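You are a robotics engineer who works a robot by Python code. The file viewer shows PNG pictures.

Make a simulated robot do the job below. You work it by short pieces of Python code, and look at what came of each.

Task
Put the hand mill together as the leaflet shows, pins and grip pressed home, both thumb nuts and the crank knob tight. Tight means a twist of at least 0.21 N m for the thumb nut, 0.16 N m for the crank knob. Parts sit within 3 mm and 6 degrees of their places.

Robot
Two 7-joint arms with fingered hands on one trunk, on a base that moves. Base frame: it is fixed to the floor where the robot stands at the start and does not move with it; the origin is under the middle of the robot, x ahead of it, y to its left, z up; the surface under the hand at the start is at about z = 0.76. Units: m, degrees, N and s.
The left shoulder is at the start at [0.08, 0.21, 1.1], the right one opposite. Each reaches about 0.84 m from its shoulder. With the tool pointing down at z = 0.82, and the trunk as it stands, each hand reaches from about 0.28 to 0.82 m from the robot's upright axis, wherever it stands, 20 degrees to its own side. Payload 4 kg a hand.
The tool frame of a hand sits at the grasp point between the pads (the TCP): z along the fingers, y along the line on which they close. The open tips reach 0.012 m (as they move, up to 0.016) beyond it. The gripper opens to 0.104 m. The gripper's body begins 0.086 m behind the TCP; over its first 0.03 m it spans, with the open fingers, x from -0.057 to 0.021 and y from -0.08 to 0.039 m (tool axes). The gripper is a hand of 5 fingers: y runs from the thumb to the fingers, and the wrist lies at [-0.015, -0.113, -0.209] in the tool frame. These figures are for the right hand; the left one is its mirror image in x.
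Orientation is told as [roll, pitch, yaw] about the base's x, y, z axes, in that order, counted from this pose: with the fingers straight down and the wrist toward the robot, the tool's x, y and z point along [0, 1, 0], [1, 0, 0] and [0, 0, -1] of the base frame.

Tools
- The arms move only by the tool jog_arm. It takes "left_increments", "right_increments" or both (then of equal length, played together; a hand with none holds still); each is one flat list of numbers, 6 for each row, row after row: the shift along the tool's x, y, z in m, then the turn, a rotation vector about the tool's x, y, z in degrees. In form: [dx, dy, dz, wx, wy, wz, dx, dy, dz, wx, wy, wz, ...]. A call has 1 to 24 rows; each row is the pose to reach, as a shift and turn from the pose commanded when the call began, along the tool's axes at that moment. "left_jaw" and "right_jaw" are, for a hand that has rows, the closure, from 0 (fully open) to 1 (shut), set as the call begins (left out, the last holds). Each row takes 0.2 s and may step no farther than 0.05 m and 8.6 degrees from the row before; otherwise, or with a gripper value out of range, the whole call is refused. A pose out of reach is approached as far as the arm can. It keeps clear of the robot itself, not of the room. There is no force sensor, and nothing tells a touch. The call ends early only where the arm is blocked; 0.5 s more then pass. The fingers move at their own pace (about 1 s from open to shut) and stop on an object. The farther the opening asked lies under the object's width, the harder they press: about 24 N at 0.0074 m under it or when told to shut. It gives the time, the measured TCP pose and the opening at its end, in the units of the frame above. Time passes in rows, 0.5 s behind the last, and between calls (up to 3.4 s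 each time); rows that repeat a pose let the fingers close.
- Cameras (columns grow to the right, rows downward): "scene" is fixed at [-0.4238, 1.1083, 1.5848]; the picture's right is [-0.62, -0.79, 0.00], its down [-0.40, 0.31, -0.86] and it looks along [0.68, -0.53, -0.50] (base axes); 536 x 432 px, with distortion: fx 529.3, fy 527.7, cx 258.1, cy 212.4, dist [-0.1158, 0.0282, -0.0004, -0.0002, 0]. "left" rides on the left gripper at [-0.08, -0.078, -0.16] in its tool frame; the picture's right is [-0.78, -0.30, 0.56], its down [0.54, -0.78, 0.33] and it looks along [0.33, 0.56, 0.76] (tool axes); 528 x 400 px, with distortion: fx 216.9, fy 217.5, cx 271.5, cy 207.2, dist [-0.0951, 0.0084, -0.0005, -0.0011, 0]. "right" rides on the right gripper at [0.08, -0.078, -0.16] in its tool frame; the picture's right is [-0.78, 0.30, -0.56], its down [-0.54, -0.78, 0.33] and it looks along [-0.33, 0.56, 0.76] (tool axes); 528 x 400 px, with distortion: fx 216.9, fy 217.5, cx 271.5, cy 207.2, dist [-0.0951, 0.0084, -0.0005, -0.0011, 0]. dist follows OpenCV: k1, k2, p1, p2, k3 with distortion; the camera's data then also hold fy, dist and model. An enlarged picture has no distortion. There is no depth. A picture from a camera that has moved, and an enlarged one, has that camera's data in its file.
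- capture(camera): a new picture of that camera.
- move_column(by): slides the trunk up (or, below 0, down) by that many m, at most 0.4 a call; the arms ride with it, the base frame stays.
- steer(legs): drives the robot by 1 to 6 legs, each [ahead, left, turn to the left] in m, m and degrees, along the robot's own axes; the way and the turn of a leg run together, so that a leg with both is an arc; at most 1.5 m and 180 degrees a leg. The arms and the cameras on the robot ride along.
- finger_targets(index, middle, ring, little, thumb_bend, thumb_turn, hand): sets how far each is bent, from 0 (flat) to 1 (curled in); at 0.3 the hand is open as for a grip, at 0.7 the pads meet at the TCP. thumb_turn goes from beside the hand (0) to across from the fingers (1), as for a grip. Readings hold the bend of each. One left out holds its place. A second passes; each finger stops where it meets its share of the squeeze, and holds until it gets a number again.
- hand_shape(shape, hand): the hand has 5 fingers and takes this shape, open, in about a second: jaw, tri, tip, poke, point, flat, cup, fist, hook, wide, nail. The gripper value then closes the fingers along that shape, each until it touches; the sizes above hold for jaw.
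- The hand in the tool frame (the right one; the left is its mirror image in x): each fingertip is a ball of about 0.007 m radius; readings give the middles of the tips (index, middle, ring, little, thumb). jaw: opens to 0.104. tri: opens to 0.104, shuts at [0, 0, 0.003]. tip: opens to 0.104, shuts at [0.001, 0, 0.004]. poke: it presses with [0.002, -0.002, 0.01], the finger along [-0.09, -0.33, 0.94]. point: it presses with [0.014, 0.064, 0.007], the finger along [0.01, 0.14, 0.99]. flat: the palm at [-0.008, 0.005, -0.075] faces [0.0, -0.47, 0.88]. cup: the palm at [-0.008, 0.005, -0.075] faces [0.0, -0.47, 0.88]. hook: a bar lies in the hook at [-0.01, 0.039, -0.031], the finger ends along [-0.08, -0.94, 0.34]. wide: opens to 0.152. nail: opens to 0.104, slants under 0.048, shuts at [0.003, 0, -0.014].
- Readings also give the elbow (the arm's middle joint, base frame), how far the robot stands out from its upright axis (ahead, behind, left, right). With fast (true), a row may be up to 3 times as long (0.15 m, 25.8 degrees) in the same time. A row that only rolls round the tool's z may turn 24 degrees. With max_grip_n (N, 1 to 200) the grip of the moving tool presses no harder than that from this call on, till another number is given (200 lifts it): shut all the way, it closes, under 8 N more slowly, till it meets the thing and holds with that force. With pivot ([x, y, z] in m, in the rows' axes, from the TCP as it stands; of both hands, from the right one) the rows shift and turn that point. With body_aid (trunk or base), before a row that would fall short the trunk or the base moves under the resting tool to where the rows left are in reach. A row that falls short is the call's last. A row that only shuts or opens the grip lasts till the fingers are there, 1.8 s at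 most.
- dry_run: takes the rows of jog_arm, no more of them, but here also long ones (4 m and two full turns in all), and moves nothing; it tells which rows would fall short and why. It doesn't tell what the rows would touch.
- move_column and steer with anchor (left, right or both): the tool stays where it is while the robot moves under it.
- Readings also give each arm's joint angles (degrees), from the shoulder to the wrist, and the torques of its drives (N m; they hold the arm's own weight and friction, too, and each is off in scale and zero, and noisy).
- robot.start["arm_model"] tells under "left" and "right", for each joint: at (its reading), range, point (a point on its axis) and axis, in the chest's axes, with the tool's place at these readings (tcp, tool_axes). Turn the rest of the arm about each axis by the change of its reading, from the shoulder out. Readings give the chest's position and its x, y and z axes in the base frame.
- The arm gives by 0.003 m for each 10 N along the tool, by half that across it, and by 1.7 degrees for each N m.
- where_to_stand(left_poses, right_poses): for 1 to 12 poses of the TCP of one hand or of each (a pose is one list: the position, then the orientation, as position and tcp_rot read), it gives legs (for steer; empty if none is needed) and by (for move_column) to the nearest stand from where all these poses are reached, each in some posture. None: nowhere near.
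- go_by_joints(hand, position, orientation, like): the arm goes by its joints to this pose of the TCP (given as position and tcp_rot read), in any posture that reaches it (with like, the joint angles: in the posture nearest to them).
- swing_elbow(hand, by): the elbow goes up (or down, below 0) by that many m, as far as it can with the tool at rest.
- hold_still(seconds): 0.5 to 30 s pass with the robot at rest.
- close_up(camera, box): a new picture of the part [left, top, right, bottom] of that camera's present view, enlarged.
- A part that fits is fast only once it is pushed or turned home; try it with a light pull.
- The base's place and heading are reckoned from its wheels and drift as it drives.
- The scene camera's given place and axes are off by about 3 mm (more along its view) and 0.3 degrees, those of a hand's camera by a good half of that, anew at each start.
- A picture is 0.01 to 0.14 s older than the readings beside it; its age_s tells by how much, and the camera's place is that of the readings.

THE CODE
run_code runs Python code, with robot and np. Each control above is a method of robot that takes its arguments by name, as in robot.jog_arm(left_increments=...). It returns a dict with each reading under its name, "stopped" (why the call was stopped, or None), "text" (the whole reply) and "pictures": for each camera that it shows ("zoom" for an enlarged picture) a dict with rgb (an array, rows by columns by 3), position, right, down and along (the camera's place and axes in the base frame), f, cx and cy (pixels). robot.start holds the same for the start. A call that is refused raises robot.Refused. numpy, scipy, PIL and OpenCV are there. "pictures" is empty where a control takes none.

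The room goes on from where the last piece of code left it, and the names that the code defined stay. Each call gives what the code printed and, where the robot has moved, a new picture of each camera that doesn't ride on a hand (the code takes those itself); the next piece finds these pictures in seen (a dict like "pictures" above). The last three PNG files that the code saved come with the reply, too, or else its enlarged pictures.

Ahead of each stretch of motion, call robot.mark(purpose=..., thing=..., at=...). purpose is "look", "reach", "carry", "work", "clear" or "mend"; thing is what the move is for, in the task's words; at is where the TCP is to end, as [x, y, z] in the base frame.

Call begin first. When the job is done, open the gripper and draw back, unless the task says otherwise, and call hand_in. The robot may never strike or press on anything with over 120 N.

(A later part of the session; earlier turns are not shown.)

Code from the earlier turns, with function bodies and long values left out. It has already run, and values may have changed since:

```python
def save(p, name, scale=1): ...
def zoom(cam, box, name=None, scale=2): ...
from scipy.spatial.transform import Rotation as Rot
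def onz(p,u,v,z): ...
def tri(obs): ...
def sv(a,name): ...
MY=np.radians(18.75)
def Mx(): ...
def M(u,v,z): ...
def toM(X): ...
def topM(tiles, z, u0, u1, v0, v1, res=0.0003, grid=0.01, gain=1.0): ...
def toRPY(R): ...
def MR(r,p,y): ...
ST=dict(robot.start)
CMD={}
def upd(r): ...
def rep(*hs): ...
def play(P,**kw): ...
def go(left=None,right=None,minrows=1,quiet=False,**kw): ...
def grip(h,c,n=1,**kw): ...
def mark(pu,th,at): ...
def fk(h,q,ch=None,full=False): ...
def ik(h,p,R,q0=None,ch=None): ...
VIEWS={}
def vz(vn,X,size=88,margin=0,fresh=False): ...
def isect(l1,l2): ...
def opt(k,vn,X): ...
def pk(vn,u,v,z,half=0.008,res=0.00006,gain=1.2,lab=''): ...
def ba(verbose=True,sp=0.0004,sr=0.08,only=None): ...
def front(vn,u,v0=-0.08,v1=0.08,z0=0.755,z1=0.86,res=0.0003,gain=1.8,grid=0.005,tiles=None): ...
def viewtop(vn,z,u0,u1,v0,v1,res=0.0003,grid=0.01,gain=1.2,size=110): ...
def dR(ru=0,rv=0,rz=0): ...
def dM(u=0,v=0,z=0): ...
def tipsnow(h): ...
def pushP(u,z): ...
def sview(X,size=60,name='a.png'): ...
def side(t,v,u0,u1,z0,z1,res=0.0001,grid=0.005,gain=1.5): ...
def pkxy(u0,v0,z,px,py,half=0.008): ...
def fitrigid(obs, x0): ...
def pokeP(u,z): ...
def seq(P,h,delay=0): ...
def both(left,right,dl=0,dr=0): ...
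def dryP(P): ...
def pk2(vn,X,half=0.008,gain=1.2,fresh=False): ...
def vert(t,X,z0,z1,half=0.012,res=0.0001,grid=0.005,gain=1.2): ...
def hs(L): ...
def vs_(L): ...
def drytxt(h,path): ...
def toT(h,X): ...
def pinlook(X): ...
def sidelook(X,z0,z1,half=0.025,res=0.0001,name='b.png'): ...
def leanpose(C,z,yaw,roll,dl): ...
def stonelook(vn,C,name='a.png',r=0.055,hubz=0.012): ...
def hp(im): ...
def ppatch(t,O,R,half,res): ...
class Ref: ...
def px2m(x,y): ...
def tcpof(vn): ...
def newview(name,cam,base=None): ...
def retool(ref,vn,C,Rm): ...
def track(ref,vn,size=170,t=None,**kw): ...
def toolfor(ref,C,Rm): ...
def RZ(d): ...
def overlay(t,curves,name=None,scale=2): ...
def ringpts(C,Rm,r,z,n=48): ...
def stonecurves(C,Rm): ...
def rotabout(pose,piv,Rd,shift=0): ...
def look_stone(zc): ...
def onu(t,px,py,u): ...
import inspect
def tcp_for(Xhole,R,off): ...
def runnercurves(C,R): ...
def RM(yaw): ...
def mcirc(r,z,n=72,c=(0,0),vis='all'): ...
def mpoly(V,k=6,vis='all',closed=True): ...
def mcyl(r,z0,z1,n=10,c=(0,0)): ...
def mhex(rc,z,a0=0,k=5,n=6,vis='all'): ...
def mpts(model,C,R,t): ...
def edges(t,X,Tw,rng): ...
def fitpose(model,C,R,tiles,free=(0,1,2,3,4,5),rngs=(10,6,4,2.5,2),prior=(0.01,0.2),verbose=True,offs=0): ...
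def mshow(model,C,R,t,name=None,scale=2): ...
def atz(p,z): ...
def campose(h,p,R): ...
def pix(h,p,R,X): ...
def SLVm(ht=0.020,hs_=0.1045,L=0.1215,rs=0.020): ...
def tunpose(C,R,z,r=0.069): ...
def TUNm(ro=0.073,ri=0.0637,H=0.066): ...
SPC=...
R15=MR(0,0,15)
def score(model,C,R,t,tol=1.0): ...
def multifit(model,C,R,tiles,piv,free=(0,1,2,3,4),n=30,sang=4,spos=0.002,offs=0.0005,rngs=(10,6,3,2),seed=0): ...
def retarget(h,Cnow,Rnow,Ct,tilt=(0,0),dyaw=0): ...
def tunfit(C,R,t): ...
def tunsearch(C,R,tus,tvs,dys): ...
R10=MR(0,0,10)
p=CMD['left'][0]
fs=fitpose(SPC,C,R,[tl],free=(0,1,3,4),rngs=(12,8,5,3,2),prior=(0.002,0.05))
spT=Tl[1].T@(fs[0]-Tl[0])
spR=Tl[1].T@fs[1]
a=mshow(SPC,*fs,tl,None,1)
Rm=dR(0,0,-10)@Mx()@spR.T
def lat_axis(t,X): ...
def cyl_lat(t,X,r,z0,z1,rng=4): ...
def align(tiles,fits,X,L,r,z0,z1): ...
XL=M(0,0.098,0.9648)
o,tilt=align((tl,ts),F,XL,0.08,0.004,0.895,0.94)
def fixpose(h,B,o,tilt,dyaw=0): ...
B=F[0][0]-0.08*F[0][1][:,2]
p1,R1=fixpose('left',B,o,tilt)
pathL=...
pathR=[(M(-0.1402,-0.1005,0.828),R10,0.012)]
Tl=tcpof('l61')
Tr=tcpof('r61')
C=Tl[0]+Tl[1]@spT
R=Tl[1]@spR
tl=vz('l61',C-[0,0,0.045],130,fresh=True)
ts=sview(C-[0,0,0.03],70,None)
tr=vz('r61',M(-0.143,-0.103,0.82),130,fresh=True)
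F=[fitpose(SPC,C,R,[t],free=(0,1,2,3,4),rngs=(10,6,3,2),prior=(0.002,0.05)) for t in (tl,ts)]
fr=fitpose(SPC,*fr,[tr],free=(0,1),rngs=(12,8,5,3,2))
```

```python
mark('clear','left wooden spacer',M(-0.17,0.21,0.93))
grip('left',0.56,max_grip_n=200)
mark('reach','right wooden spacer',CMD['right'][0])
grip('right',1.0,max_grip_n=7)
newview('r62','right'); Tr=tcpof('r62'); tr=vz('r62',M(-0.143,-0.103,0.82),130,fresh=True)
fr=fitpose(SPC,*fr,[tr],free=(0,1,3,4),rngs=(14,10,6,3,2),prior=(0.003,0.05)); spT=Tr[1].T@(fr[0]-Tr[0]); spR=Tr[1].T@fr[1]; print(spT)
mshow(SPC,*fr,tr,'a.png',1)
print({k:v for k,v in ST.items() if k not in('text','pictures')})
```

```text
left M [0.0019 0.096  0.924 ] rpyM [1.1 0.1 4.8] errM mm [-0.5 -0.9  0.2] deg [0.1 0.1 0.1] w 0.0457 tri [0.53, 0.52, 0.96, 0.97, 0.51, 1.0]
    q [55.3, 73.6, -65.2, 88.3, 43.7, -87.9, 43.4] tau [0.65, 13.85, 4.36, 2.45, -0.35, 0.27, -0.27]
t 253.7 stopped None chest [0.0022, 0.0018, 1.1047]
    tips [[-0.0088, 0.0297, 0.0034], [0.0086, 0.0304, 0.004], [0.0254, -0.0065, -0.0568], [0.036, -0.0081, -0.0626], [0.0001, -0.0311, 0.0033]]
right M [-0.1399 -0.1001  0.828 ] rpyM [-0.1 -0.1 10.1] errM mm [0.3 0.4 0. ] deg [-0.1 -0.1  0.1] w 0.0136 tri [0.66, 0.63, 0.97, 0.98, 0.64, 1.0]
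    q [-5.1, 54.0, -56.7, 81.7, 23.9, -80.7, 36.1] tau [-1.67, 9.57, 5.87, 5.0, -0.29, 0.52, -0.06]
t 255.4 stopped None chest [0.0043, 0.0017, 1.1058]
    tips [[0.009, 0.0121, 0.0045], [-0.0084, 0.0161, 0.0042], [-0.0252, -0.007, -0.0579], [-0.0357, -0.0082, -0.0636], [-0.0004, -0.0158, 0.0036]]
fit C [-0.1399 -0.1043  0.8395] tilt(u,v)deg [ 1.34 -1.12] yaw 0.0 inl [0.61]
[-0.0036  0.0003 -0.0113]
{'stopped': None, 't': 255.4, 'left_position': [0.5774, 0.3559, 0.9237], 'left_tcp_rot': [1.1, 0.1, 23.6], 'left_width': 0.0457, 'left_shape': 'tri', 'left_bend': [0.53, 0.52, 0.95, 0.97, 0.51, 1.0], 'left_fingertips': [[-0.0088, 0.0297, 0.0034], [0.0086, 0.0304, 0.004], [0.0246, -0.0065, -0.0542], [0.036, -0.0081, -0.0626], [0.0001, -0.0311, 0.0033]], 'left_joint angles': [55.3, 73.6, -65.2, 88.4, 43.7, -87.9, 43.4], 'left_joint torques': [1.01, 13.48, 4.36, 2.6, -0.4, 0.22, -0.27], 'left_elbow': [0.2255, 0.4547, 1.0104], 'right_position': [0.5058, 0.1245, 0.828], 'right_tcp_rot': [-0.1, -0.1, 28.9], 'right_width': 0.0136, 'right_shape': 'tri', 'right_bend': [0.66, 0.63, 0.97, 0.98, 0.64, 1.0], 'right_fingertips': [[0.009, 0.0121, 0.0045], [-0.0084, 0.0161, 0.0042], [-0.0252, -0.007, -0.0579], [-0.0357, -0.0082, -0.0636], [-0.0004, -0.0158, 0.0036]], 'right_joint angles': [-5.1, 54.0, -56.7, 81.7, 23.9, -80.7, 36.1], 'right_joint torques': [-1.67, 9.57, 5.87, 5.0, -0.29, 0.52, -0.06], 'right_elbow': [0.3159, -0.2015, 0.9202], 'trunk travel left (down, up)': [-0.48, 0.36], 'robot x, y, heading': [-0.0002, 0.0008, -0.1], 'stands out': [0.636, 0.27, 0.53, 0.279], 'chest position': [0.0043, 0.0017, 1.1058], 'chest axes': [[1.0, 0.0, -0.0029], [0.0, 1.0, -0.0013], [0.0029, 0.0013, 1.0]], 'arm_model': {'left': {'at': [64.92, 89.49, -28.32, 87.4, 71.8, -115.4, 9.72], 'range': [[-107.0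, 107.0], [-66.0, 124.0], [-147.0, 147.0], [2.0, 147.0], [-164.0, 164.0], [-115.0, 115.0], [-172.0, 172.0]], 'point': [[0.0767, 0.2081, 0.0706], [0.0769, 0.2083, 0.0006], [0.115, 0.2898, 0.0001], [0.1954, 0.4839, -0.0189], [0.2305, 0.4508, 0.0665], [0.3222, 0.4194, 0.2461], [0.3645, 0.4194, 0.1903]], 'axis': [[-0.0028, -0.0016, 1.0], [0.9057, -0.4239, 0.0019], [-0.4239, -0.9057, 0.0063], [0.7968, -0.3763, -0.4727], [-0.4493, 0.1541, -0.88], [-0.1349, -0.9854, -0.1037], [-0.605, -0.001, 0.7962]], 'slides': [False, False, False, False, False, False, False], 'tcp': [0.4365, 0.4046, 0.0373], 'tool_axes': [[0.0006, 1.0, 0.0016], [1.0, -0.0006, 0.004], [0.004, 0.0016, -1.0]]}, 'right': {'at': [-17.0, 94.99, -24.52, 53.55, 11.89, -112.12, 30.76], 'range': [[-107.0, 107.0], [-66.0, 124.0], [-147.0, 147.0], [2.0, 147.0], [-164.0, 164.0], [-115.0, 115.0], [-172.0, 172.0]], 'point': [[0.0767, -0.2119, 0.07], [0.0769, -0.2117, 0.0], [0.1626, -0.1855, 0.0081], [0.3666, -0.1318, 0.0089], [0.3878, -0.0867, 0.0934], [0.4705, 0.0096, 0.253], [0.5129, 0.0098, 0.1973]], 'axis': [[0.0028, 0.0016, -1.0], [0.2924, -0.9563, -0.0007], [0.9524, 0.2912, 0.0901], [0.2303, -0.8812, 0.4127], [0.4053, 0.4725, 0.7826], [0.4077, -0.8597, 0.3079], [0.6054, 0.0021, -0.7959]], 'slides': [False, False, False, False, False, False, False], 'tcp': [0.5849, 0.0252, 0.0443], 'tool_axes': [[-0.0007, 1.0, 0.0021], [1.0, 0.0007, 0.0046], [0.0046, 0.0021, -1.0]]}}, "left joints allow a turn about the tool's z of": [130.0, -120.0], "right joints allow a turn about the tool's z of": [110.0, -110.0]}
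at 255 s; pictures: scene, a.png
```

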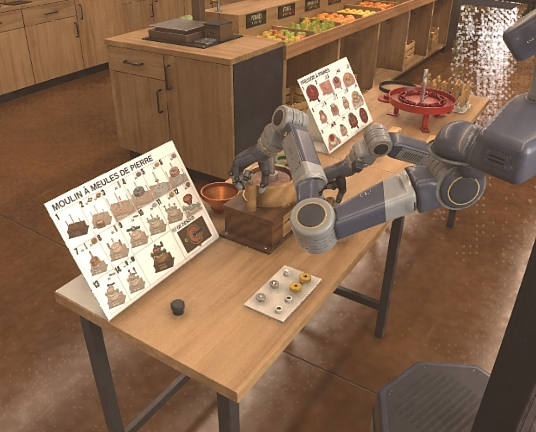

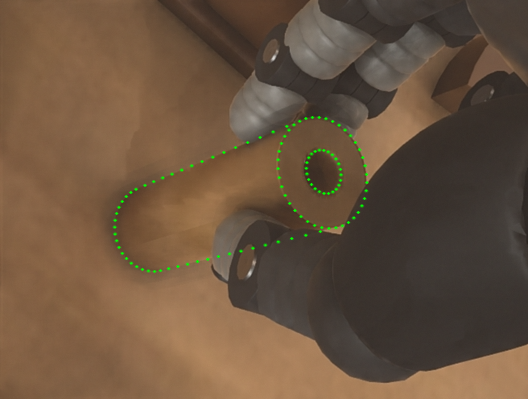

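```python
XR=M(0,-0.098,0.9648)
Rm=dR(0,0,0)@Mx()@spR.T; print(toRPY(Rm)-[0,0,np.degrees(MY)])
p=CMD['left'][0]; q=CMD['right'][0]
pLp=M(-0.17,0.22,0.92); RLp=MR(0,-12,-22)
pathL=[(p+[0,0,0.065],CMD['left'][1],0.03,0.02),(M(-0.07,0.16,0.985),MR(0,-3,-2),0.04,0.04),(pLp,RLp,0.04)]
pathR=[(q+[0,0,0.012],R10,0.006,0.004),(M(-0.13,-0.115,0.95),R10,0.035,0.05),(M(-0.06,-0.11,1.044),Rm,0.035,0.03),(tcp_for(M(0,-0.098,1.054),Rm,spT),Rm,0.025)]
print(drytxt('left',pathL),drytxt('right',pathR))
mark('carry','right wooden spacer',M(0,-0.098,0.923))
r=play(both(pathL,pathR,0,0)); rep()
newview('l63','left'); newview('r63','right'); Tr=tcpof('r63'); C=Tr[0]+Tr[1]@spT; R=Tr[1]@spR
tr=vz('r63',C-[0,0,0.06],140,fresh=True); ts=sview(C-[0,0,0.06],70,None); tl=vz('l63',C-[0,0,0.06],90,fresh=True)
F=[fitpose(SPC,C,R,[t],free=(0,1,2,3,4),rngs=(10,6,3,2),prior=(0.002,0.05)) for t in (tr,ts,tl)]
sv(hs([mshow(SPC,*f,t,None,1) for f,t in zip(F,(tr,ts,tl))]),'a.png')
o,tilt=align((tr,ts,tl),F,XR,0.08,0.004,0.925,0.945)
```

```text
[-1.2885 -1.2602 10.2056]
every row is in reach every row is in reach
left M [-0.171   0.2199  0.9197] rpyM [  0.  -12.2 -22. ] errM mm [-1.  -0.1 -0.3] deg [-0.1 -0.2  0. ] w 0.0457 tri [0.53, 0.52, 0.95, 0.97, 0.51, 1.0]
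    q [101.6, 42.4, -51.5, 119.5, 65.9, -89.4, -13.9] tau [0.98, 8.91, 1.73, 2.72, 0.48, 0.61, -0.24]
right M [-0.0012 -0.0934  1.0436] rpyM [-1.3 -1.4 10.3] errM mm [-0.5  1.3  1. ] deg [ 0.  -0.1  0. ] w 0.013 tri [0.66, 0.64, 1.0, 1.0, 0.64, 1.0]
    q [-25.0, 94.6, -43.1, 28.2, 36.8, -77.6, 15.1] tau [-1.32, 14.31, 2.9, 5.27, -0.08, 0.69, -0.04]
t 258.4 stopped None chest [0.0032, 0.0019, 1.105]
fit C [ 0.0003 -0.0965  1.0511] tilt(u,v)deg [0.55 0.  ] yaw 0.1 inl [0.67]
fit C [-0.0002 -0.0993  1.0541] tilt(u,v)deg [ 0.32 -0.18] yaw 0.1 inl [0.63]
fit C [-0.0028 -0.1028  1.0531] tilt(u,v)deg [-9.41  0.1 ] yaw 0.2 inl [0.09]
  e [-0.61 -0.79] target -0.33 0.62 off -0.57 tilt -0.34 zb 0.9711
  e [-0.87 -0.5 ] target 0.6 0.96 off 0.44 tilt -0.19 zb 0.9741
  e [-0.68 -0.73] target -0.68 0.5 off -2.74 tilt 6.32 zb 0.9742
offset mm [-2.37  3.97] tilt [ 1.94 -4.98]
at 258 s; pictures: scene, a.png
```

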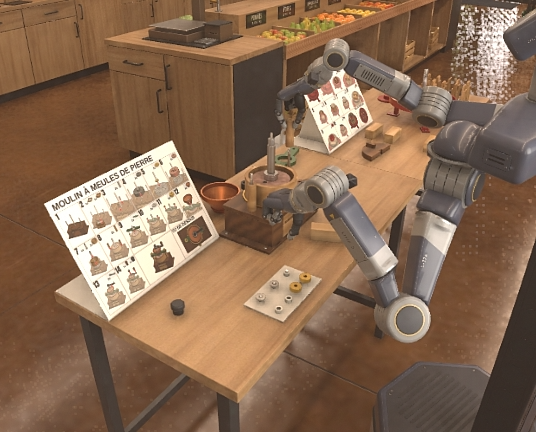

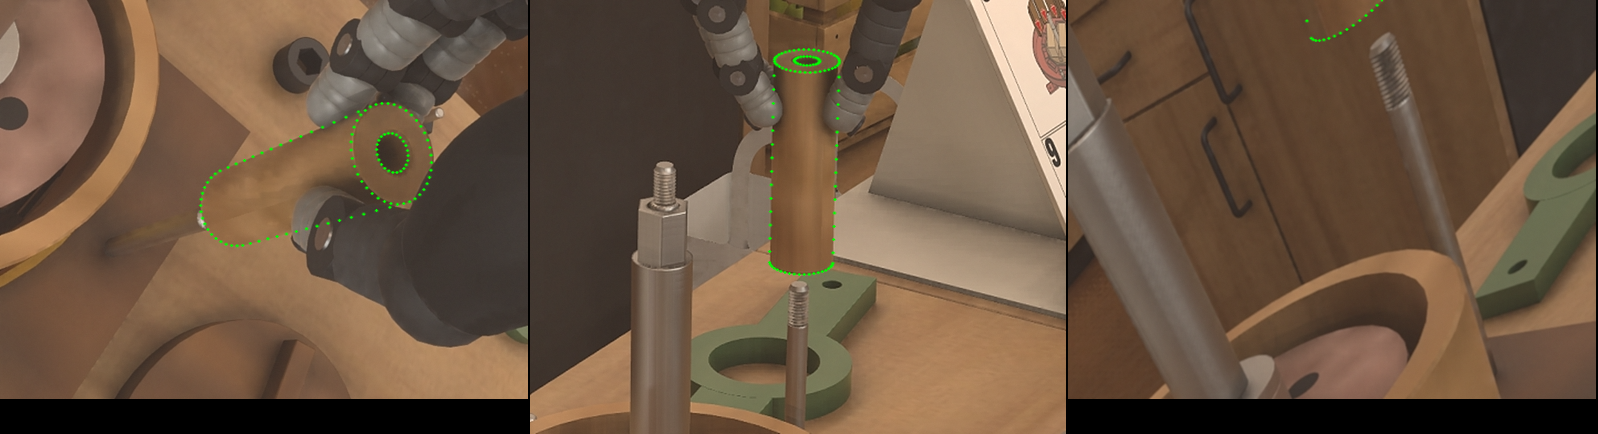

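```python
print(toM(Tr[0]),toM(C))
f=fitpose(SPC,C,F[0][1],[tr],free=(0,1,3,4),rngs=(6,3,2),prior=(0.002,0.05)); print('bottom',toM(f[0]-0.08*f[1][:,2]))
t2=vz('r63',M(0,-0.098,0.87),50,fresh=True)
sv(hs([topM([t2],0.8548,-0.015,0.02,-0.118,-0.083,0.00006,0.005,2.0),topM([tr],0.9648,-0.02,0.015,-0.113,-0.078,0.00006,0.005,1.5)]),'a.png')
t3=vz('l63',M(0,-0.098,0.965),50,fresh=True); t4=sview(M(0,-0.098,0.97),30,None)
sv(hs([vert(t,XR,0.945,0.99,0.02,0.00008,0.005,1.6) for t in (t3,t4)]),'b.png')
```

```text
[-0.001  -0.0925  1.0414] [-0.0003 -0.0958  1.0528]
fit C [-0.0009 -0.0957  1.0528] tilt(u,v)deg [0.18 0.19] yaw 0.1 inl [0.59]
bottom [-0.0011 -0.096   0.9728]
at 258 s; pictures: a.png, b.png
```

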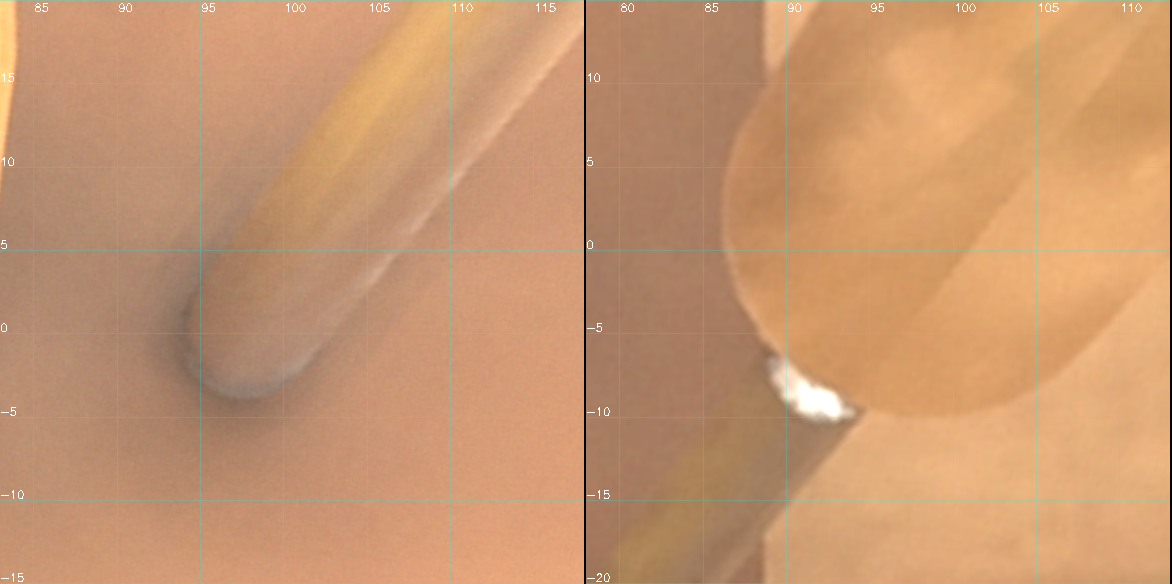

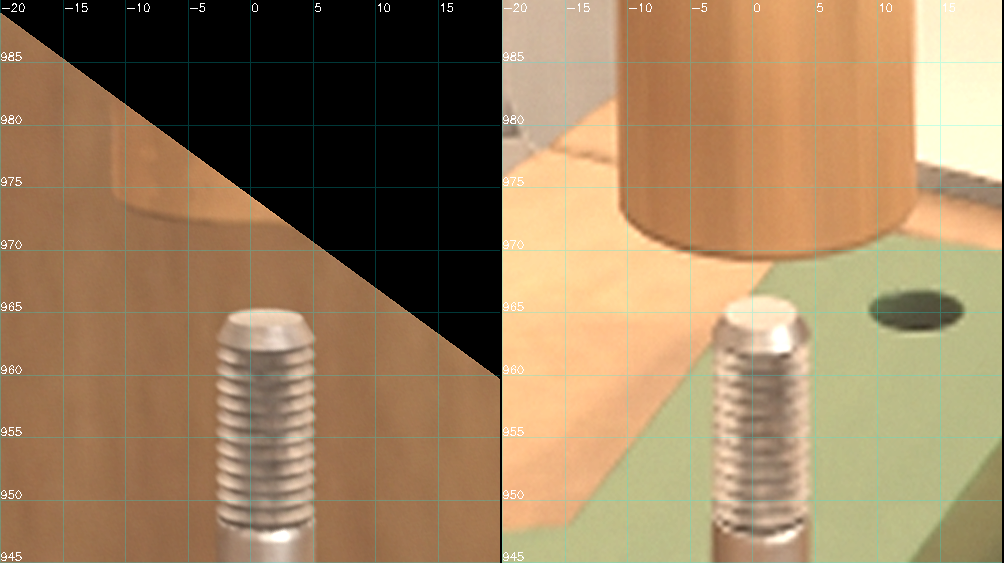

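```python
p1=CMD['right'][0]+dM(0.0011,-0.0014,0); R1=CMD['right'][1]
go(right=[(p1+[0,0,-0.003],R1,0.003,0.002),(p1+[0,0,-0.018],R1,0.004,0.003),(p1+[0,0,-0.108],R1,0.014,0.003),(p1+[0,0,-0.1185],R1,0.004)])
newview('r64','right'); Tr=tcpof('r64'); C=Tr[0]+Tr[1]@spT; R=Tr[1]@spR; print(toM(C))
tr=vz('r64',C-[0,0,0.04],140,fresh=True); ts=sview(C-[0,0,0.03],70,None); tl=vz('l63',C-[0,0,0.02],90,fresh=True)
sv(hs([mshow(SPC,C,R,t,None,1) for t in (tr,ts,tl)]),'a.png')
```

```text
right M [ 0.0005 -0.0957  0.9234] rpyM [-1.3 -1.4 10.3] errM mm [ 0.1  0.3 -0.7] deg [ 0.  -0.1  0. ] w 0.013 tri [0.66, 0.64, 1.0, 1.0, 0.64, 1.0]
    q [-20.7, 79.9, -47.4, 38.3, 34.7, -70.0, 20.1] tau [-1.57, 13.83, 4.01, 5.35, -0.02, 0.33, -0.11]
t 261.5 stopped None chest [0.0024, 0.0015, 1.1027]
[-0.0004 -0.0989  0.9352]
at 262 s; pictures: scene, a.png
```

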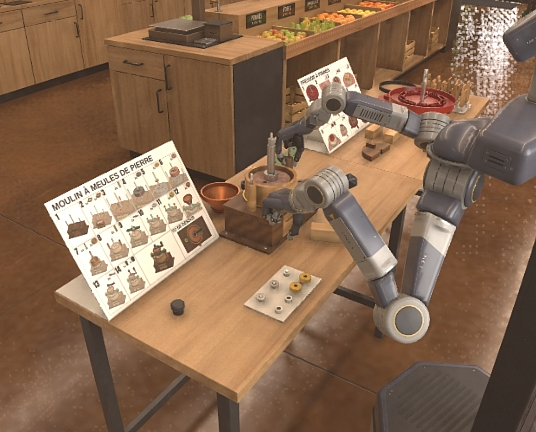

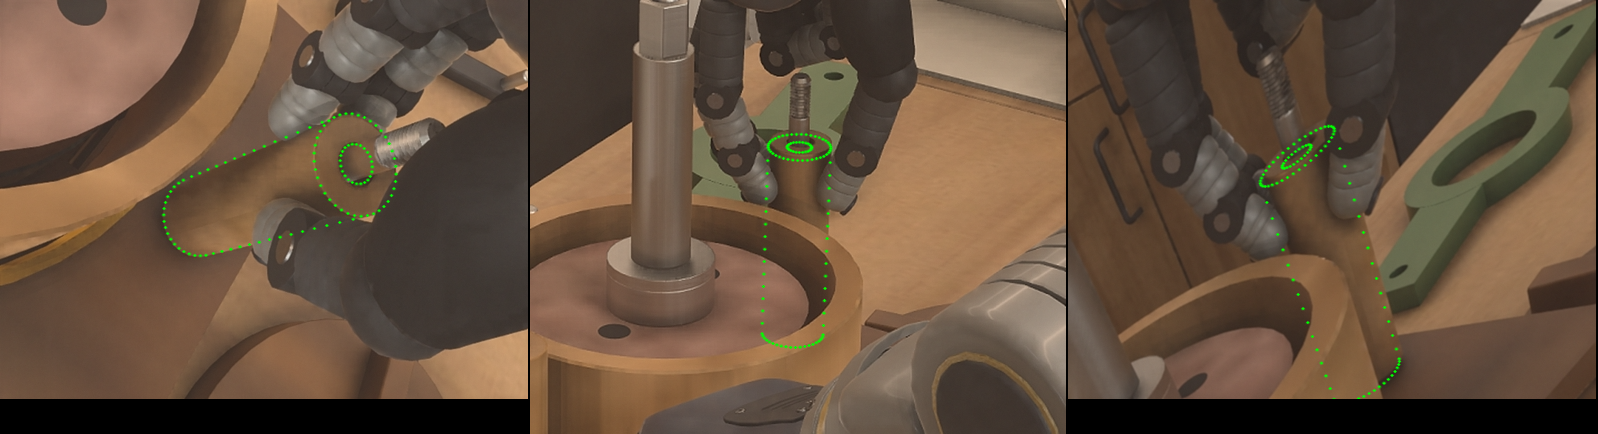

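```python
mark('clear','right wooden spacer',M(0.0,-0.24,0.99))
grip('right',0.56,max_grip_n=200)
print(toM([0,0,0]))
def chestat(u,v,hd,z): return M(u,v,z),RM(hd)
qL=[60,70,-55,85,40,-85,30]; qR=[-10,65,-45,60,25,-75,30]
poses=[('right','anchor',M(0,-0.24,0.99),MR(10,0,-10)),('left','anchor',pLp,RLp),
('right','bridge',M(0.185,-0.39,0.77),MR(27,0,-50)),('right','bridge hi',M(0,0,1.08),MR(27,0,-61)),('right','bridge lo',M(0,0,0.945),MR(27,0,-61)),
('right','hopper',M(0.171,0.015,0.817),MR(0,0,50)),('right','hopper hi',M(0.171,0.015,1.12),MR(0,0,50)),('right','hopper set',M(0,0,0.995),MR(0,0,15)),('right','hopper over',M(0,0,1.12),MR(0,0,15)),
('left','hopper',M(0.171,0.015,0.817),MR(0,0,-50)),
('right','crank',M(0.195,-0.175,0.77),MR(0,0,18)),('right','crank set',M(0,-0.03,1.02),MR(0,0,0)),('right','grip',M(-0.213,-0.104,0.805),MR(0,0,40)),('right','grip set',M(0,-0.11,1.06),MR(0,0,30)),
('left','w1',M(-0.172,0.255,0.778),MR(0,0,25)),('left','w2',M(-0.172,0.315,0.778),MR(0,0,25)),('left','nut2',M(-0.223,0.192,0.778),MR(0,0,10)),('left','knob',M(-0.023,0.448,0.78),MR(0,0,30)),
('left','studL',M(0,0.098,0.955),MR(0,0,0)),('left','studR',M(0,-0.098,0.955),MR(0,0,-20)),('left','rod',M(0,0,1.05),MR(0,0,0))]
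for st in [(-0.55,-0.1375,19,1.10),(-0.53,-0.14,19,1.10),(-0.52,-0.14,12,1.10)]:
    print(st)
    for h,n,p,R in poses: print('  ',h,n,*ik(h,p,R,qL if h=='left' else qR,chestat(*st)))
```

```text
right M [ 0.0002 -0.0958  0.9237] rpyM [-1.3 -1.4 10.3] errM mm [-0.2  0.2 -0.4] deg [ 0.  -0.1  0. ] w 0.0446 tri [0.52, 0.53, 0.96, 0.97, 0.54, 1.0]
    q [-20.7, 80.0, -47.4, 38.3, 34.7, -70.1, 20.1] tau [-1.82, 14.28, 4.67, 5.16, -0.05, 0.59, -0.1]
t 263.2 stopped None chest [0.0022, 0.0014, 1.1027]
    tips [[0.0091, 0.0301, 0.0039], [-0.0085, 0.0302, 0.0039], [-0.0256, -0.0066, -0.0567], [-0.0375, -0.0078, -0.0624], [0.0007, -0.0318, 0.0024]]
[-0.6589 -0.0554  0.    ]
(-0.55, -0.1375, 19, 1.1)
   right anchor [ 66.  94. -71. 111.  67. -87.  76.] 0.0
   left anchor [ 71.  61. -67. 109.  78. -71. -13.] 0.0
   right bridge [ -4.  47.  56.  71. -29. -55.  27.] 0.0
   right bridge hi [ -64.   90.   54.   69. -107.  -90.   79.] 0.0
   right bridge lo [-69.  73.  62.  77. -99. -81.  86.] 0.0
   right hopper [  4.  71. -41.  28.  50. -59. -20.] 0.0
   right hopper hi [ -4. 111. -45.   2.  60. -77. -24.] 7.3
   right hopper set [ 20.  97. -76.  84.  61. -90.  66.] 0.0
   right hopper over [  14.  108.  -65.   71.   67. -101.   55.] 0.0
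   left hopper [-18.  82.  60.   2. -27. -53. -64.] 37.5
   right crank [ 31.  60. -56.  52.  38. -58.  13.] 0.0
   right crank set [ 20. 104. -78.  84.  65. -98.  79.] 0.0
   right grip [  48.   68. -111.  135.   25.  -80.   73.] 0.0
   right grip set [ 42.  99. -63.  93.  77. -89.  39.] 0.0
   left w1 [ 44.  19. -42. 109.   8. -85.   9.] 0.0
   left w2 [ 53.  26. -45. 102.  17. -82.   4.] 0.0
   left nut2 [ 33.   3. -27. 122.  11. -89. -12.] 0.0
   left knob [ 37.  62. -51.  46.  38. -58.  10.] 0.0
   left studL [ 22.  85. -71.  79.  61. -77.  35.] 0.0
   left studR [ -2.  85. -69.  71.  59. -76.  30.] 0.0
   left rod [  6.  97. -66.  71.  63. -88.  42.] 0.0
(-0.53, -0.14, 19, 1.1)
   right anchor [ 67.  95. -71. 115.  69. -88.  79.] 0.0
   left anchor [ 74.  58. -66. 112.  79. -74. -15.] 0.0
   right bridge [ -7.  44.  58.  76. -27. -57.  26.] 0.0
   right bridge hi [ -68.   89.   53.   72. -109.  -91.   79.] 0.0
   right bridge lo [-72.  72.  62.  80. -99. -82.  86.] 0.0
   right hopper [  8.  69. -49.  38.  53. -59. -13.] 0.0
   right hopper hi [ -5. 109.  -9.   8.  24. -82. -22.] 0.0
   right hopper set [ 19.  98. -77.  88.  62. -91.  69.] 0.0
   right hopper over [  15.  109.  -65.   74.   69. -102.   59.] 0.0
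   left hopper [-18.  82.  58.   2. -25. -56. -64.] 24.9
   right crank [ 34.  59. -60.  59.  38. -60.  17.] 0.0
   right crank set [ 20. 105. -79.  87.  67. -99.  82.] 0.0
   right grip [  43.   69. -113.  137.   23.  -83.   80.] 0.0
   right grip set [ 43. 100. -62.  97.  78. -90.  43.] 0.0
   left w1 [ 40.  14. -33. 112.   7. -86.   3.] 0.0
   left w2 [ 50.  21. -36. 105.  16. -84.  -2.] 0.0
   left nut2 [-19.  -0.  29. 125.  12. -89. -16.] 0.0
   left knob [ 41.  61. -54.  52.  38. -59.  11.] 0.0
   left studL [ 26.  86. -73.  84.  62. -77.  37.] 0.0
   left studR [  0.  85. -71.  76.  60. -77.  34.] 0.0
   left rod [  9.  98. -67.  77.  65. -89.  45.] 0.0
(-0.52, -0.14, 12, 1.1)
   right anchor [ 56.  96. -72. 112.  68. -88.  80.] 0.0
   left anchor [ 83.  47. -56. 117.  76. -87. -19.] 0.0
   right bridge [-15.  46.  57.  73. -30. -56.  29.] 0.0
   right bridge hi [ -72.   90.   52.   66. -107.  -93.   82.] 0.0
   right bridge lo [-76.  72.  59.  74. -97. -84.  89.] 0.0
   right hopper [ -5.  72. -40.  28.  48. -58. -18.] 0.0
   right hopper hi [-13. 111. -46.   2.  60. -76. -22.] 7.9
   right hopper set [  9.  97. -77.  82.  61. -91.  67.] 0.0
   right hopper over [   4.  108.  -66.   69.   65. -101.   56.] 0.0
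   left hopper [-10.  82.  44.   2. -11. -63. -63.] 2.3
   right crank [ 23.  60. -57.  53.  37. -59.  16.] 0.0
   right crank set [ 10. 104. -79.  82.  65. -98.  80.] 0.0
   right grip [  33.   69. -110.  134.   26.  -82.   78.] 0.0
   right grip set [ 32. 100. -63.  93.  76. -89.  42.] 0.0
   left w1 [ 34.   7. -12. 118.   6. -88.  -6.] 0.0
   left w2 [ 45.  14. -15. 110.  13. -88. -13.] 0.0
   left nut2 [-50. -18.  64. 130.  22. -84.  -4.] 0.0
   left knob [ 52.  53. -45.  61.  32. -65.   6.] 0.0
   left studL [ 38.  87. -74.  94.  64. -78.  42.] 0.0
   left studR [ 12.  87. -73.  86.  61. -78.  40.] 0.0
   left rod [ 21. 100. -67.  86.  69. -90.  50.] 0.0
at 263 s; pictures: scene
```

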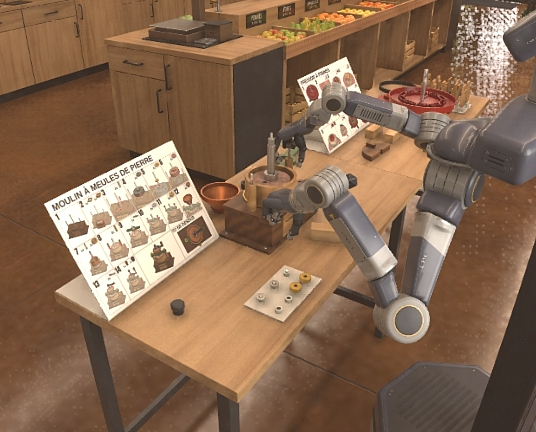

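```python
def showik(h,p,R,q0,ch,n=''):
    q,e=ik(h,p,R,q0,ch); X,Rt,pts,ax=fk(h,q,ch,True); print('  ',n,q,e,'elbow',toM(pts[3]).round(2),'wrist',toM(pts[5]).round(2)); return q
for st in [(-0.535,-0.138,19,1.10),(-0.535,-0.138,19,1.20),(-0.52,-0.12,10,1.10),(-0.52,-0.12,10,1.2)]:
    ch=chestat(*st); print(st)
    for yaw in (-61,-47):
        q=[20,60,-45,60,25,-75,60]
        for n,p,y in [('pick',M(0.185,-0.39,0.77),yaw+11),('mid',M(0.1,-0.25,1.0),yaw+5),('hi',M(0,0,1.08),yaw),('lo',M(0,0,0.945),yaw)]:
            q=showik('right',p,MR(27,0,y),q,ch,f'{yaw} {n}')
```

```text
(-0.535, -0.138, 19, 1.1)
   -61 pick [ -6.  45.  58.  75. -27. -57.  26.] 0.0 elbow [-0.21 -0.21  0.88] wrist [ 0.03 -0.37  0.95]
   -61 mid [-42.  82.  66.  98. -78. -71.  31.] 0.0 elbow [-0.27 -0.05  1.05] wrist [-0.05 -0.21  1.18]
   -61 hi [ -67.   90.   53.   72. -108.  -91.   78.] 0.0 elbow [-0.39 -0.01  1.09] wrist [-0.15  0.04  1.26]
   -61 lo [-72.  73.  62.  80. -99. -82.  86.] 0.0 elbow [-0.42 -0.03  1.  ] wrist [-0.15  0.05  1.13]
   -47 pick [ 34.  34.  -3.  73.   7. -63.  32.] 0.0 elbow [-0.25 -0.35  0.84] wrist [ 0.03 -0.41  0.95]
   -47 mid [-38.  85.  68. 101. -66. -74.  10.] 0.0 elbow [-0.25 -0.05  1.07] wrist [-0.06 -0.26  1.18]
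   -47 hi [-68.  88.  52.  81. -98. -86.  61.] 0.0 elbow [-0.39 -0.01  1.08] wrist [-0.16  0.01  1.26]
   -47 lo [-72.  69.  61.  89. -87. -77.  68.] 0.0 elbow [-0.42 -0.04  0.98] wrist [-0.15  0.01  1.13]
(-0.535, -0.138, 19, 1.2)
   -61 pick [  5.  33.  39.  62. -19. -44.  39.] 0.0 elbow [-0.25 -0.26  0.94] wrist [ 0.03 -0.37  0.95]
   -61 mid [-45.  67.  75. 100. -65. -63.  35.] 0.0 elbow [-0.29 -0.06  1.08] wrist [-0.05 -0.21  1.18]
   -61 hi [ -71.   77.   60.   79. -102.  -84.   83.] 0.0 elbow [-0.41 -0.02  1.12] wrist [-0.15  0.05  1.26]
   -61 lo [-72.  59.  65.  78. -90. -78.  95.] 0.0 elbow [-0.42 -0.06  1.04] wrist [-0.15  0.05  1.13]
   -47 pick [ 22.  31.  18.  59.   4. -46.  22.] 0.0 elbow [-0.25 -0.31  0.93] wrist [ 0.03 -0.41  0.95]
   -47 mid [-41.  70.  78. 103. -52. -66.  11.] 0.0 elbow [-0.27 -0.06  1.09] wrist [-0.06 -0.25  1.18]
   -47 hi [-72.  74.  59.  88. -90. -79.  65.] 0.0 elbow [-0.42 -0.03  1.11] wrist [-0.16  0.01  1.26]
   -47 lo [-72.  51.  60.  87. -73. -76.  78.] 0.0 elbow [-0.41 -0.09  1.  ] wrist [-0.16  0.01  1.12]
(-0.52, -0.12, 10, 1.1)
   -61 pick [-13.  47.  56.  71. -29. -55.  27.] 0.0 elbow [-0.22 -0.22  0.89] wrist [ 0.03 -0.37  0.95]
   -61 mid [-48.  81.  65.  95. -77. -71.  33.] 0.0 elbow [-0.27 -0.06  1.05] wrist [-0.05 -0.22  1.18]
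   -61 hi [ -73.   89.   52.   69. -105.  -92.   79.] 0.0 elbow [-0.39 -0.02  1.08] wrist [-0.15  0.05  1.26]
   -61 lo [-77.  71.  59.  77. -95. -84.  86.] 0.0 elbow [-0.41 -0.03  0.99] wrist [-0.15  0.05  1.12]
   -47 pick [ 38.  39. -27.  69.  15. -60.  43.] 0.0 elbow [-0.26 -0.4   0.86] wrist [ 0.03 -0.41  0.95]
   -47 mid [ 48.  91. -75.  98.  52. -88. 106.] 0.0 elbow [-0.18 -0.52  1.1 ] wrist [-0.06 -0.25  1.18]
   -47 hi [  -0.  111.  -82.   78.   64. -111.  135.] 0.0 elbow [-0.13 -0.29  1.21] wrist [-0.15  0.01  1.26]
   -47 lo [   1.   96.  -92.   86.   54. -104.  147.] 0.0 elbow [-0.11 -0.29  1.13] wrist [-0.15  0.01  1.12]
(-0.52, -0.12, 10, 1.2)
   -61 pick [ -1.  35.  35.  58. -20. -43.  42.] 0.0 elbow [-0.25 -0.27  0.95] wrist [ 0.03 -0.37  0.95]
   -61 mid [-51.  67.  73.  97. -65. -64.  37.] 0.0 elbow [-0.29 -0.07  1.08] wrist [-0.05 -0.22  1.18]
   -61 hi [-76.  76.  57.  76. -99. -85.  83.] 0.0 elbow [-0.4  -0.03  1.12] wrist [-0.15  0.05  1.26]
   -61 lo [-76.  56.  58.  75. -84. -81.  95.] 0.0 elbow [-0.41 -0.07  1.02] wrist [-0.15  0.05  1.12]
   -47 pick [ 23.  33.  -2.  55.   8. -44.  30.] 0.0 elbow [-0.26 -0.35  0.94] wrist [ 0.03 -0.41  0.95]
   -47 mid [-48.  69.  76. 100. -52. -66.  13.] 0.0 elbow [-0.28 -0.07  1.09] wrist [-0.06 -0.25  1.18]
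   -47 hi [-76.  72.  55.  85. -86. -81.  66.] 0.0 elbow [-0.4  -0.03  1.1 ] wrist [-0.15  0.01  1.26]
   -47 lo [-73.  47.  49.  85. -67. -80.  80.] 0.0 elbow [-0.4  -0.1   0.99] wrist [-0.15  0.01  1.13]
at 263 s; pictures: none, as the robot has not moved
```

```python
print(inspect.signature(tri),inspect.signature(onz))
newview('s2','scene'); S=VIEWS['s2']['fix']
z=zoom('scene',[280,50,390,160]); save(z,'a.png',2)
F50=VIEWS['r50']['fix']
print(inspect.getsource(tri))
print('plate corner',toM(onz(F50,577/2,326/2,0.762)))
for st in [(-0.535,-0.138,19,1.10)]:
    ch=chestat(*st); print(st)
    for yaw in (-25,-12,0):
        q=[20,60,-45,60,25,-75,60]
        for n,p,y in [('pick',M(0.185,-0.39,0.77),yaw+11),('mid',M(0.1,-0.25,1.0),yaw+5),('hi',M(0,0,1.08),yaw),('lo',M(0,0,0.945),yaw)]:
            q=showik('right',p,MR(27,0,y),q,ch,f'{yaw} {n}')
```

```text
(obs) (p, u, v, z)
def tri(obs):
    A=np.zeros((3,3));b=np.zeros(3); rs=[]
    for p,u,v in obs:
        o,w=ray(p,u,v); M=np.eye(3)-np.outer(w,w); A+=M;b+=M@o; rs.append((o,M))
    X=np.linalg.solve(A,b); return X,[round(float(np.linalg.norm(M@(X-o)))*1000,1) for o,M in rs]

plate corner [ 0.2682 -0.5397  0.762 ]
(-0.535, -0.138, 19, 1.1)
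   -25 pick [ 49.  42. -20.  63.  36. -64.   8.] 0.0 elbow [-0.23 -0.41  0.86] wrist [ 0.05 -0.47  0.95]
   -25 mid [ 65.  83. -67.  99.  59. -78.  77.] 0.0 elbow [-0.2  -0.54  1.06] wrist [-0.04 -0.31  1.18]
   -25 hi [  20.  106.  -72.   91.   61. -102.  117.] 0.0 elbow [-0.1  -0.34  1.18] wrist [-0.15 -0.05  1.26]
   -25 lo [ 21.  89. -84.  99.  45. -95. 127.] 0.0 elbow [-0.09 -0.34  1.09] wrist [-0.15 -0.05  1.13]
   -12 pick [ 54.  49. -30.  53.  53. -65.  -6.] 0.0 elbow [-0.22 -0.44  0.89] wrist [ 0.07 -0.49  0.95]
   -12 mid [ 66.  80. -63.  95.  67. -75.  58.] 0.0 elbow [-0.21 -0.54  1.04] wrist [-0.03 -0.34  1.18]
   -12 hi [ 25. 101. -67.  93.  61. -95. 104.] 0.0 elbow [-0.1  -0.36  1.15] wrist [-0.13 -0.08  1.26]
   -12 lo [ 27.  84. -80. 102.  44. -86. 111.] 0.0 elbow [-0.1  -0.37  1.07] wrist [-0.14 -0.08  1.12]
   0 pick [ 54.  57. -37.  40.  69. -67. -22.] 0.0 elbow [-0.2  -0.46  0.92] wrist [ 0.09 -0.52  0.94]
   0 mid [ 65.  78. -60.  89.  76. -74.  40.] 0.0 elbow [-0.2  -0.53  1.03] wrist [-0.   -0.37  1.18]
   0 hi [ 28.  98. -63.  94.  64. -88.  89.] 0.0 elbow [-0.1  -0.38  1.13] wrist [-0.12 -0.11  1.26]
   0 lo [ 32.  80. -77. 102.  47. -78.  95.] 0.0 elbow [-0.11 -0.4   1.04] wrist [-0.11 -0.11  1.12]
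at 263 s; pictures: a.png
```

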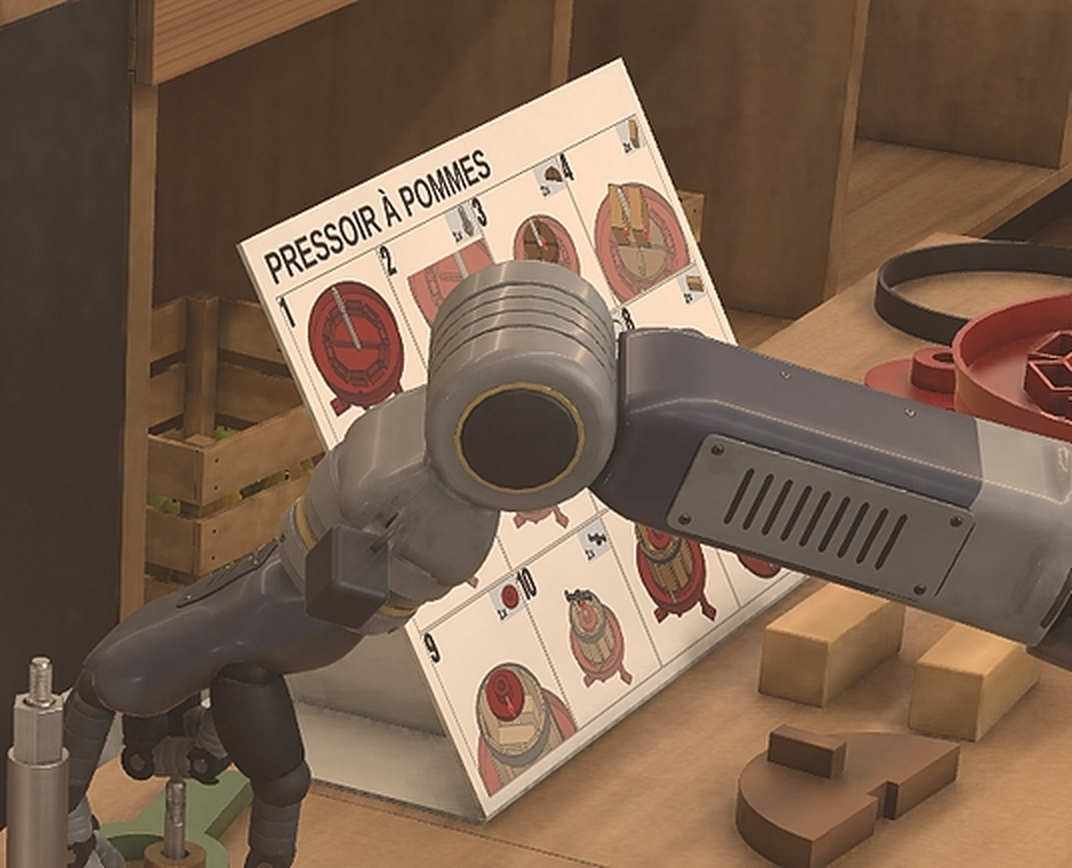

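```python
zz=dict(z); 
for k in ('position','right','down','along'): zz[k]=S[k]
t=vz('s',M(0.15,-0.55,0.9),110,fresh=True); VIEWS['s']['tiles'].pop()
X,e=tri([(z,240/2,243/2),(F50,797/2,165/2)]); print(toM(X),e, toM(onz(z,487/2,820/2,0.762)))
sv(topM(VIEWS['r50']['tiles'],0.774,0.12,0.25,-0.53,-0.25,0.00025,0.01,1.3),'a.png')
```

```text
[ 0.227  -0.5485  1.0288] [6.5, 6.5] [ 0.0839 -0.5718  0.762 ]
at 263 s; pictures: a.png
```

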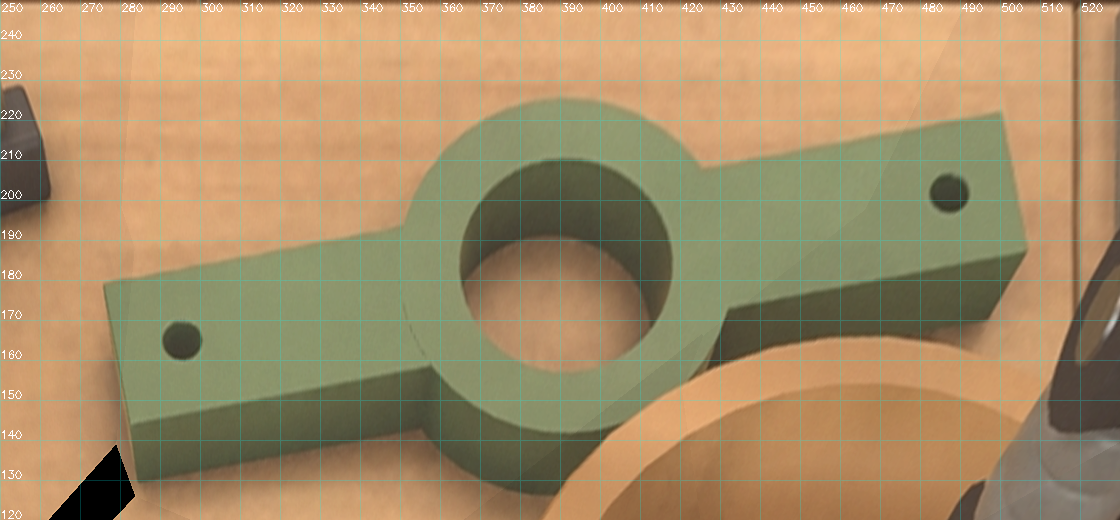

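```python
p=CMD['right'][0]
pRa=M(0.02,-0.35,0.90); RRa=MR(20,0,-7)
pathR=[(p+[0,0,0.065],CMD['right'][1],0.03,0.02),(M(0.0,-0.19,0.985),MR(5,0,5),0.04,0.04),(pRa,RRa,0.04)]
s=drytxt('right',pathR); print(s)
go(right=pathR,right_jaw=0.1)
tgt=M(-0.535,-0.138,0); x,y,hd=ST['robot x, y, heading']; th=19+np.degrees(MY)-hd
d=Rot.from_euler('z',-hd-th/2,degrees=True).as_matrix()[:2,:2]@(tgt[:2]-[x,y])/np.sinc(np.radians(th/2)/np.pi)
print(tgt,d,th)
```

```text
every row is in reach
right M [ 0.0187 -0.3507  0.9015] rpyM [20.   0.1 -6.8] errM mm [-1.3 -0.7  1.5] deg [0.  0.1 0.1] w 0.0927 tri [0.33, 0.34, 0.95, 0.96, 0.35, 0.98]
    q [4.1, 73.9, -29.6, 33.8, 46.4, -65.5, 5.4] tau [-1.47, 14.12, 3.46, 6.49, 0.57, 0.7, -0.13]
t 265.8 stopped None chest [0.0019, 0.0013, 1.1072]
[ 0.1439 -0.0384  0.    ] [ 0.126  -0.0851] 37.85
at 266 s; pictures: scene
```

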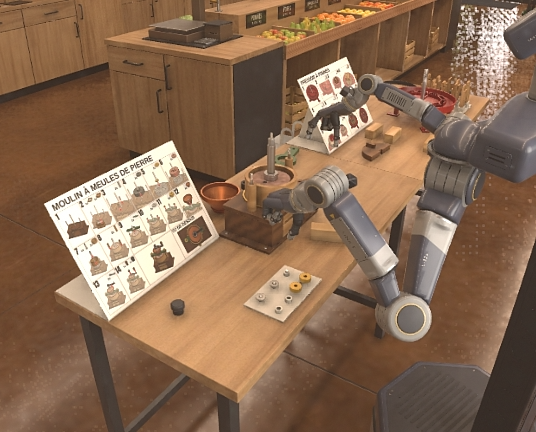

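```python
newview('s2','scene'); S=VIEWS['s2']['fix']
z=zoom('scene',[300,220,536,410]); save(z,'a.png',2)
print('leg foot',toM(onz(S,383,337,0.0)))
for zz_ in (0.2,0.3,0.35): print(zz_,[onz(S,u,v,zz_)[:2].round(2) for u,v in [(378,398),(418,365),(480,372),(385,428)]])
```

```text
leg foot [-0.2429 -0.5302 -0.    ]
0.2 [array([0.24, 0.09]), array([ 0.25, -0.12]), array([ 0.09, -0.27]), array([0.15, 0.17])]
0.3 [array([0.2 , 0.17]), array([ 0.2 , -0.04]), array([ 0.05, -0.17]), array([0.11, 0.23])]
0.35 [array([0.17, 0.2 ]), array([0.18, 0.01]), array([ 0.04, -0.12]), array([0.09, 0.27])]
at 266 s; pictures: a.png
```

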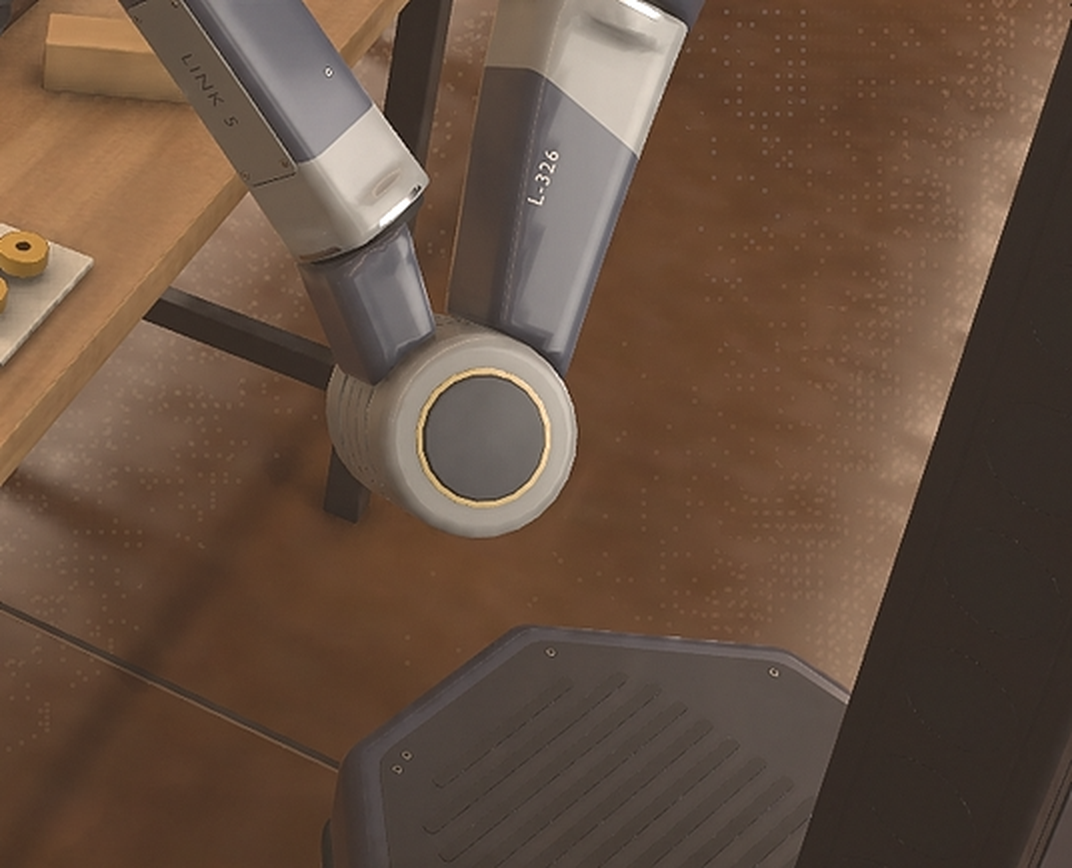

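```python
mark('reach','green bridge',M(0.1835,-0.391,0.77))
newview('l65','left'); newview('r65','right')
r=robot.steer(legs=[[float(d[0]),float(d[1]),float(th)]],anchor='both'); upd(r); print(r['text'][:500]); rep()
print(ST['robot x, y, heading'],toM(list(ST['robot x, y, heading'][:2])+[0]), toM(ST['left_elbow']),toM(ST['right_elbow']))
newview('l66','left'); newview('r66','right')
sv(np.vstack([hs([VIEWS[a]['fix']['rgb'],VIEWS[b]['fix']['rgb']]) for a,b in (('l65','l66'),('r65','r66'))]).astype(np.uint8),'a.png')
```

```text
t: 271.6
left_position: [0.3743, 0.416, 0.922]
left_tcp_rot: [0.1, -11.9, -3.4]
left_width: 0.0457
left_shape: tri
left_bend: [0.53, 0.52, 0.95, 0.97, 0.51, 1.0]
left_fingertips: [[-0.0088, 0.0297, 0.0034], [0.0086, 0.0304, 0.004], [0.0246, -0.0065, -0.0542], [0.036, -0.0081, -0.0626], [0.0001, -0.0311, 0.0033]]
left_joint angles: [68.4, 50.2, -57.1, 112.9, 72.3, -82.6, -16.2]
left_joint torques: [0.93, 9.5, 2.8, 3.12, 0.45, 0.65, -0.2]
left_elbow: [0.0009, 0.3879, 0.905]
right_position: [0.7361
left M [-0.1707  0.2182  0.922 ] rpyM [  0.1 -11.9 -22.2] errM mm [-0.7 -1.8  2. ] deg [ 0.1  0.1 -0.1] w 0.0457 tri [0.53, 0.52, 0.95, 0.97, 0.51, 1.0]
    q [68.4, 50.2, -57.1, 112.9, 72.3, -82.6, -16.2] tau [0.93, 9.5, 2.8, 3.12, 0.45, 0.65, -0.2]
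right M [ 0.0178 -0.3519  0.9015] rpyM [20.2  0.  -7.2] errM mm [-2.2 -1.9  1.5] deg [ 0.2 -0.  -0.1] w 0.0927 tri [0.33, 0.34, 0.95, 0.96, 0.35, 0.98]
    q [61.2, 34.7, -25.0, 111.2, 36.5, -101.1, 18.2] tau [-2.13, 7.31, 3.08, 4.44, 0.5, 0.69, -0.12]
t 271.6 stopped None chest [0.1452, -0.0369, 1.106]
[0.1448, -0.036, 37.6] [-0.5334 -0.1361  0.    ] [-0.5334  0.3116  0.905 ] [-0.2821 -0.4192  0.851 ]
at 272 s; pictures: scene, a.png
```

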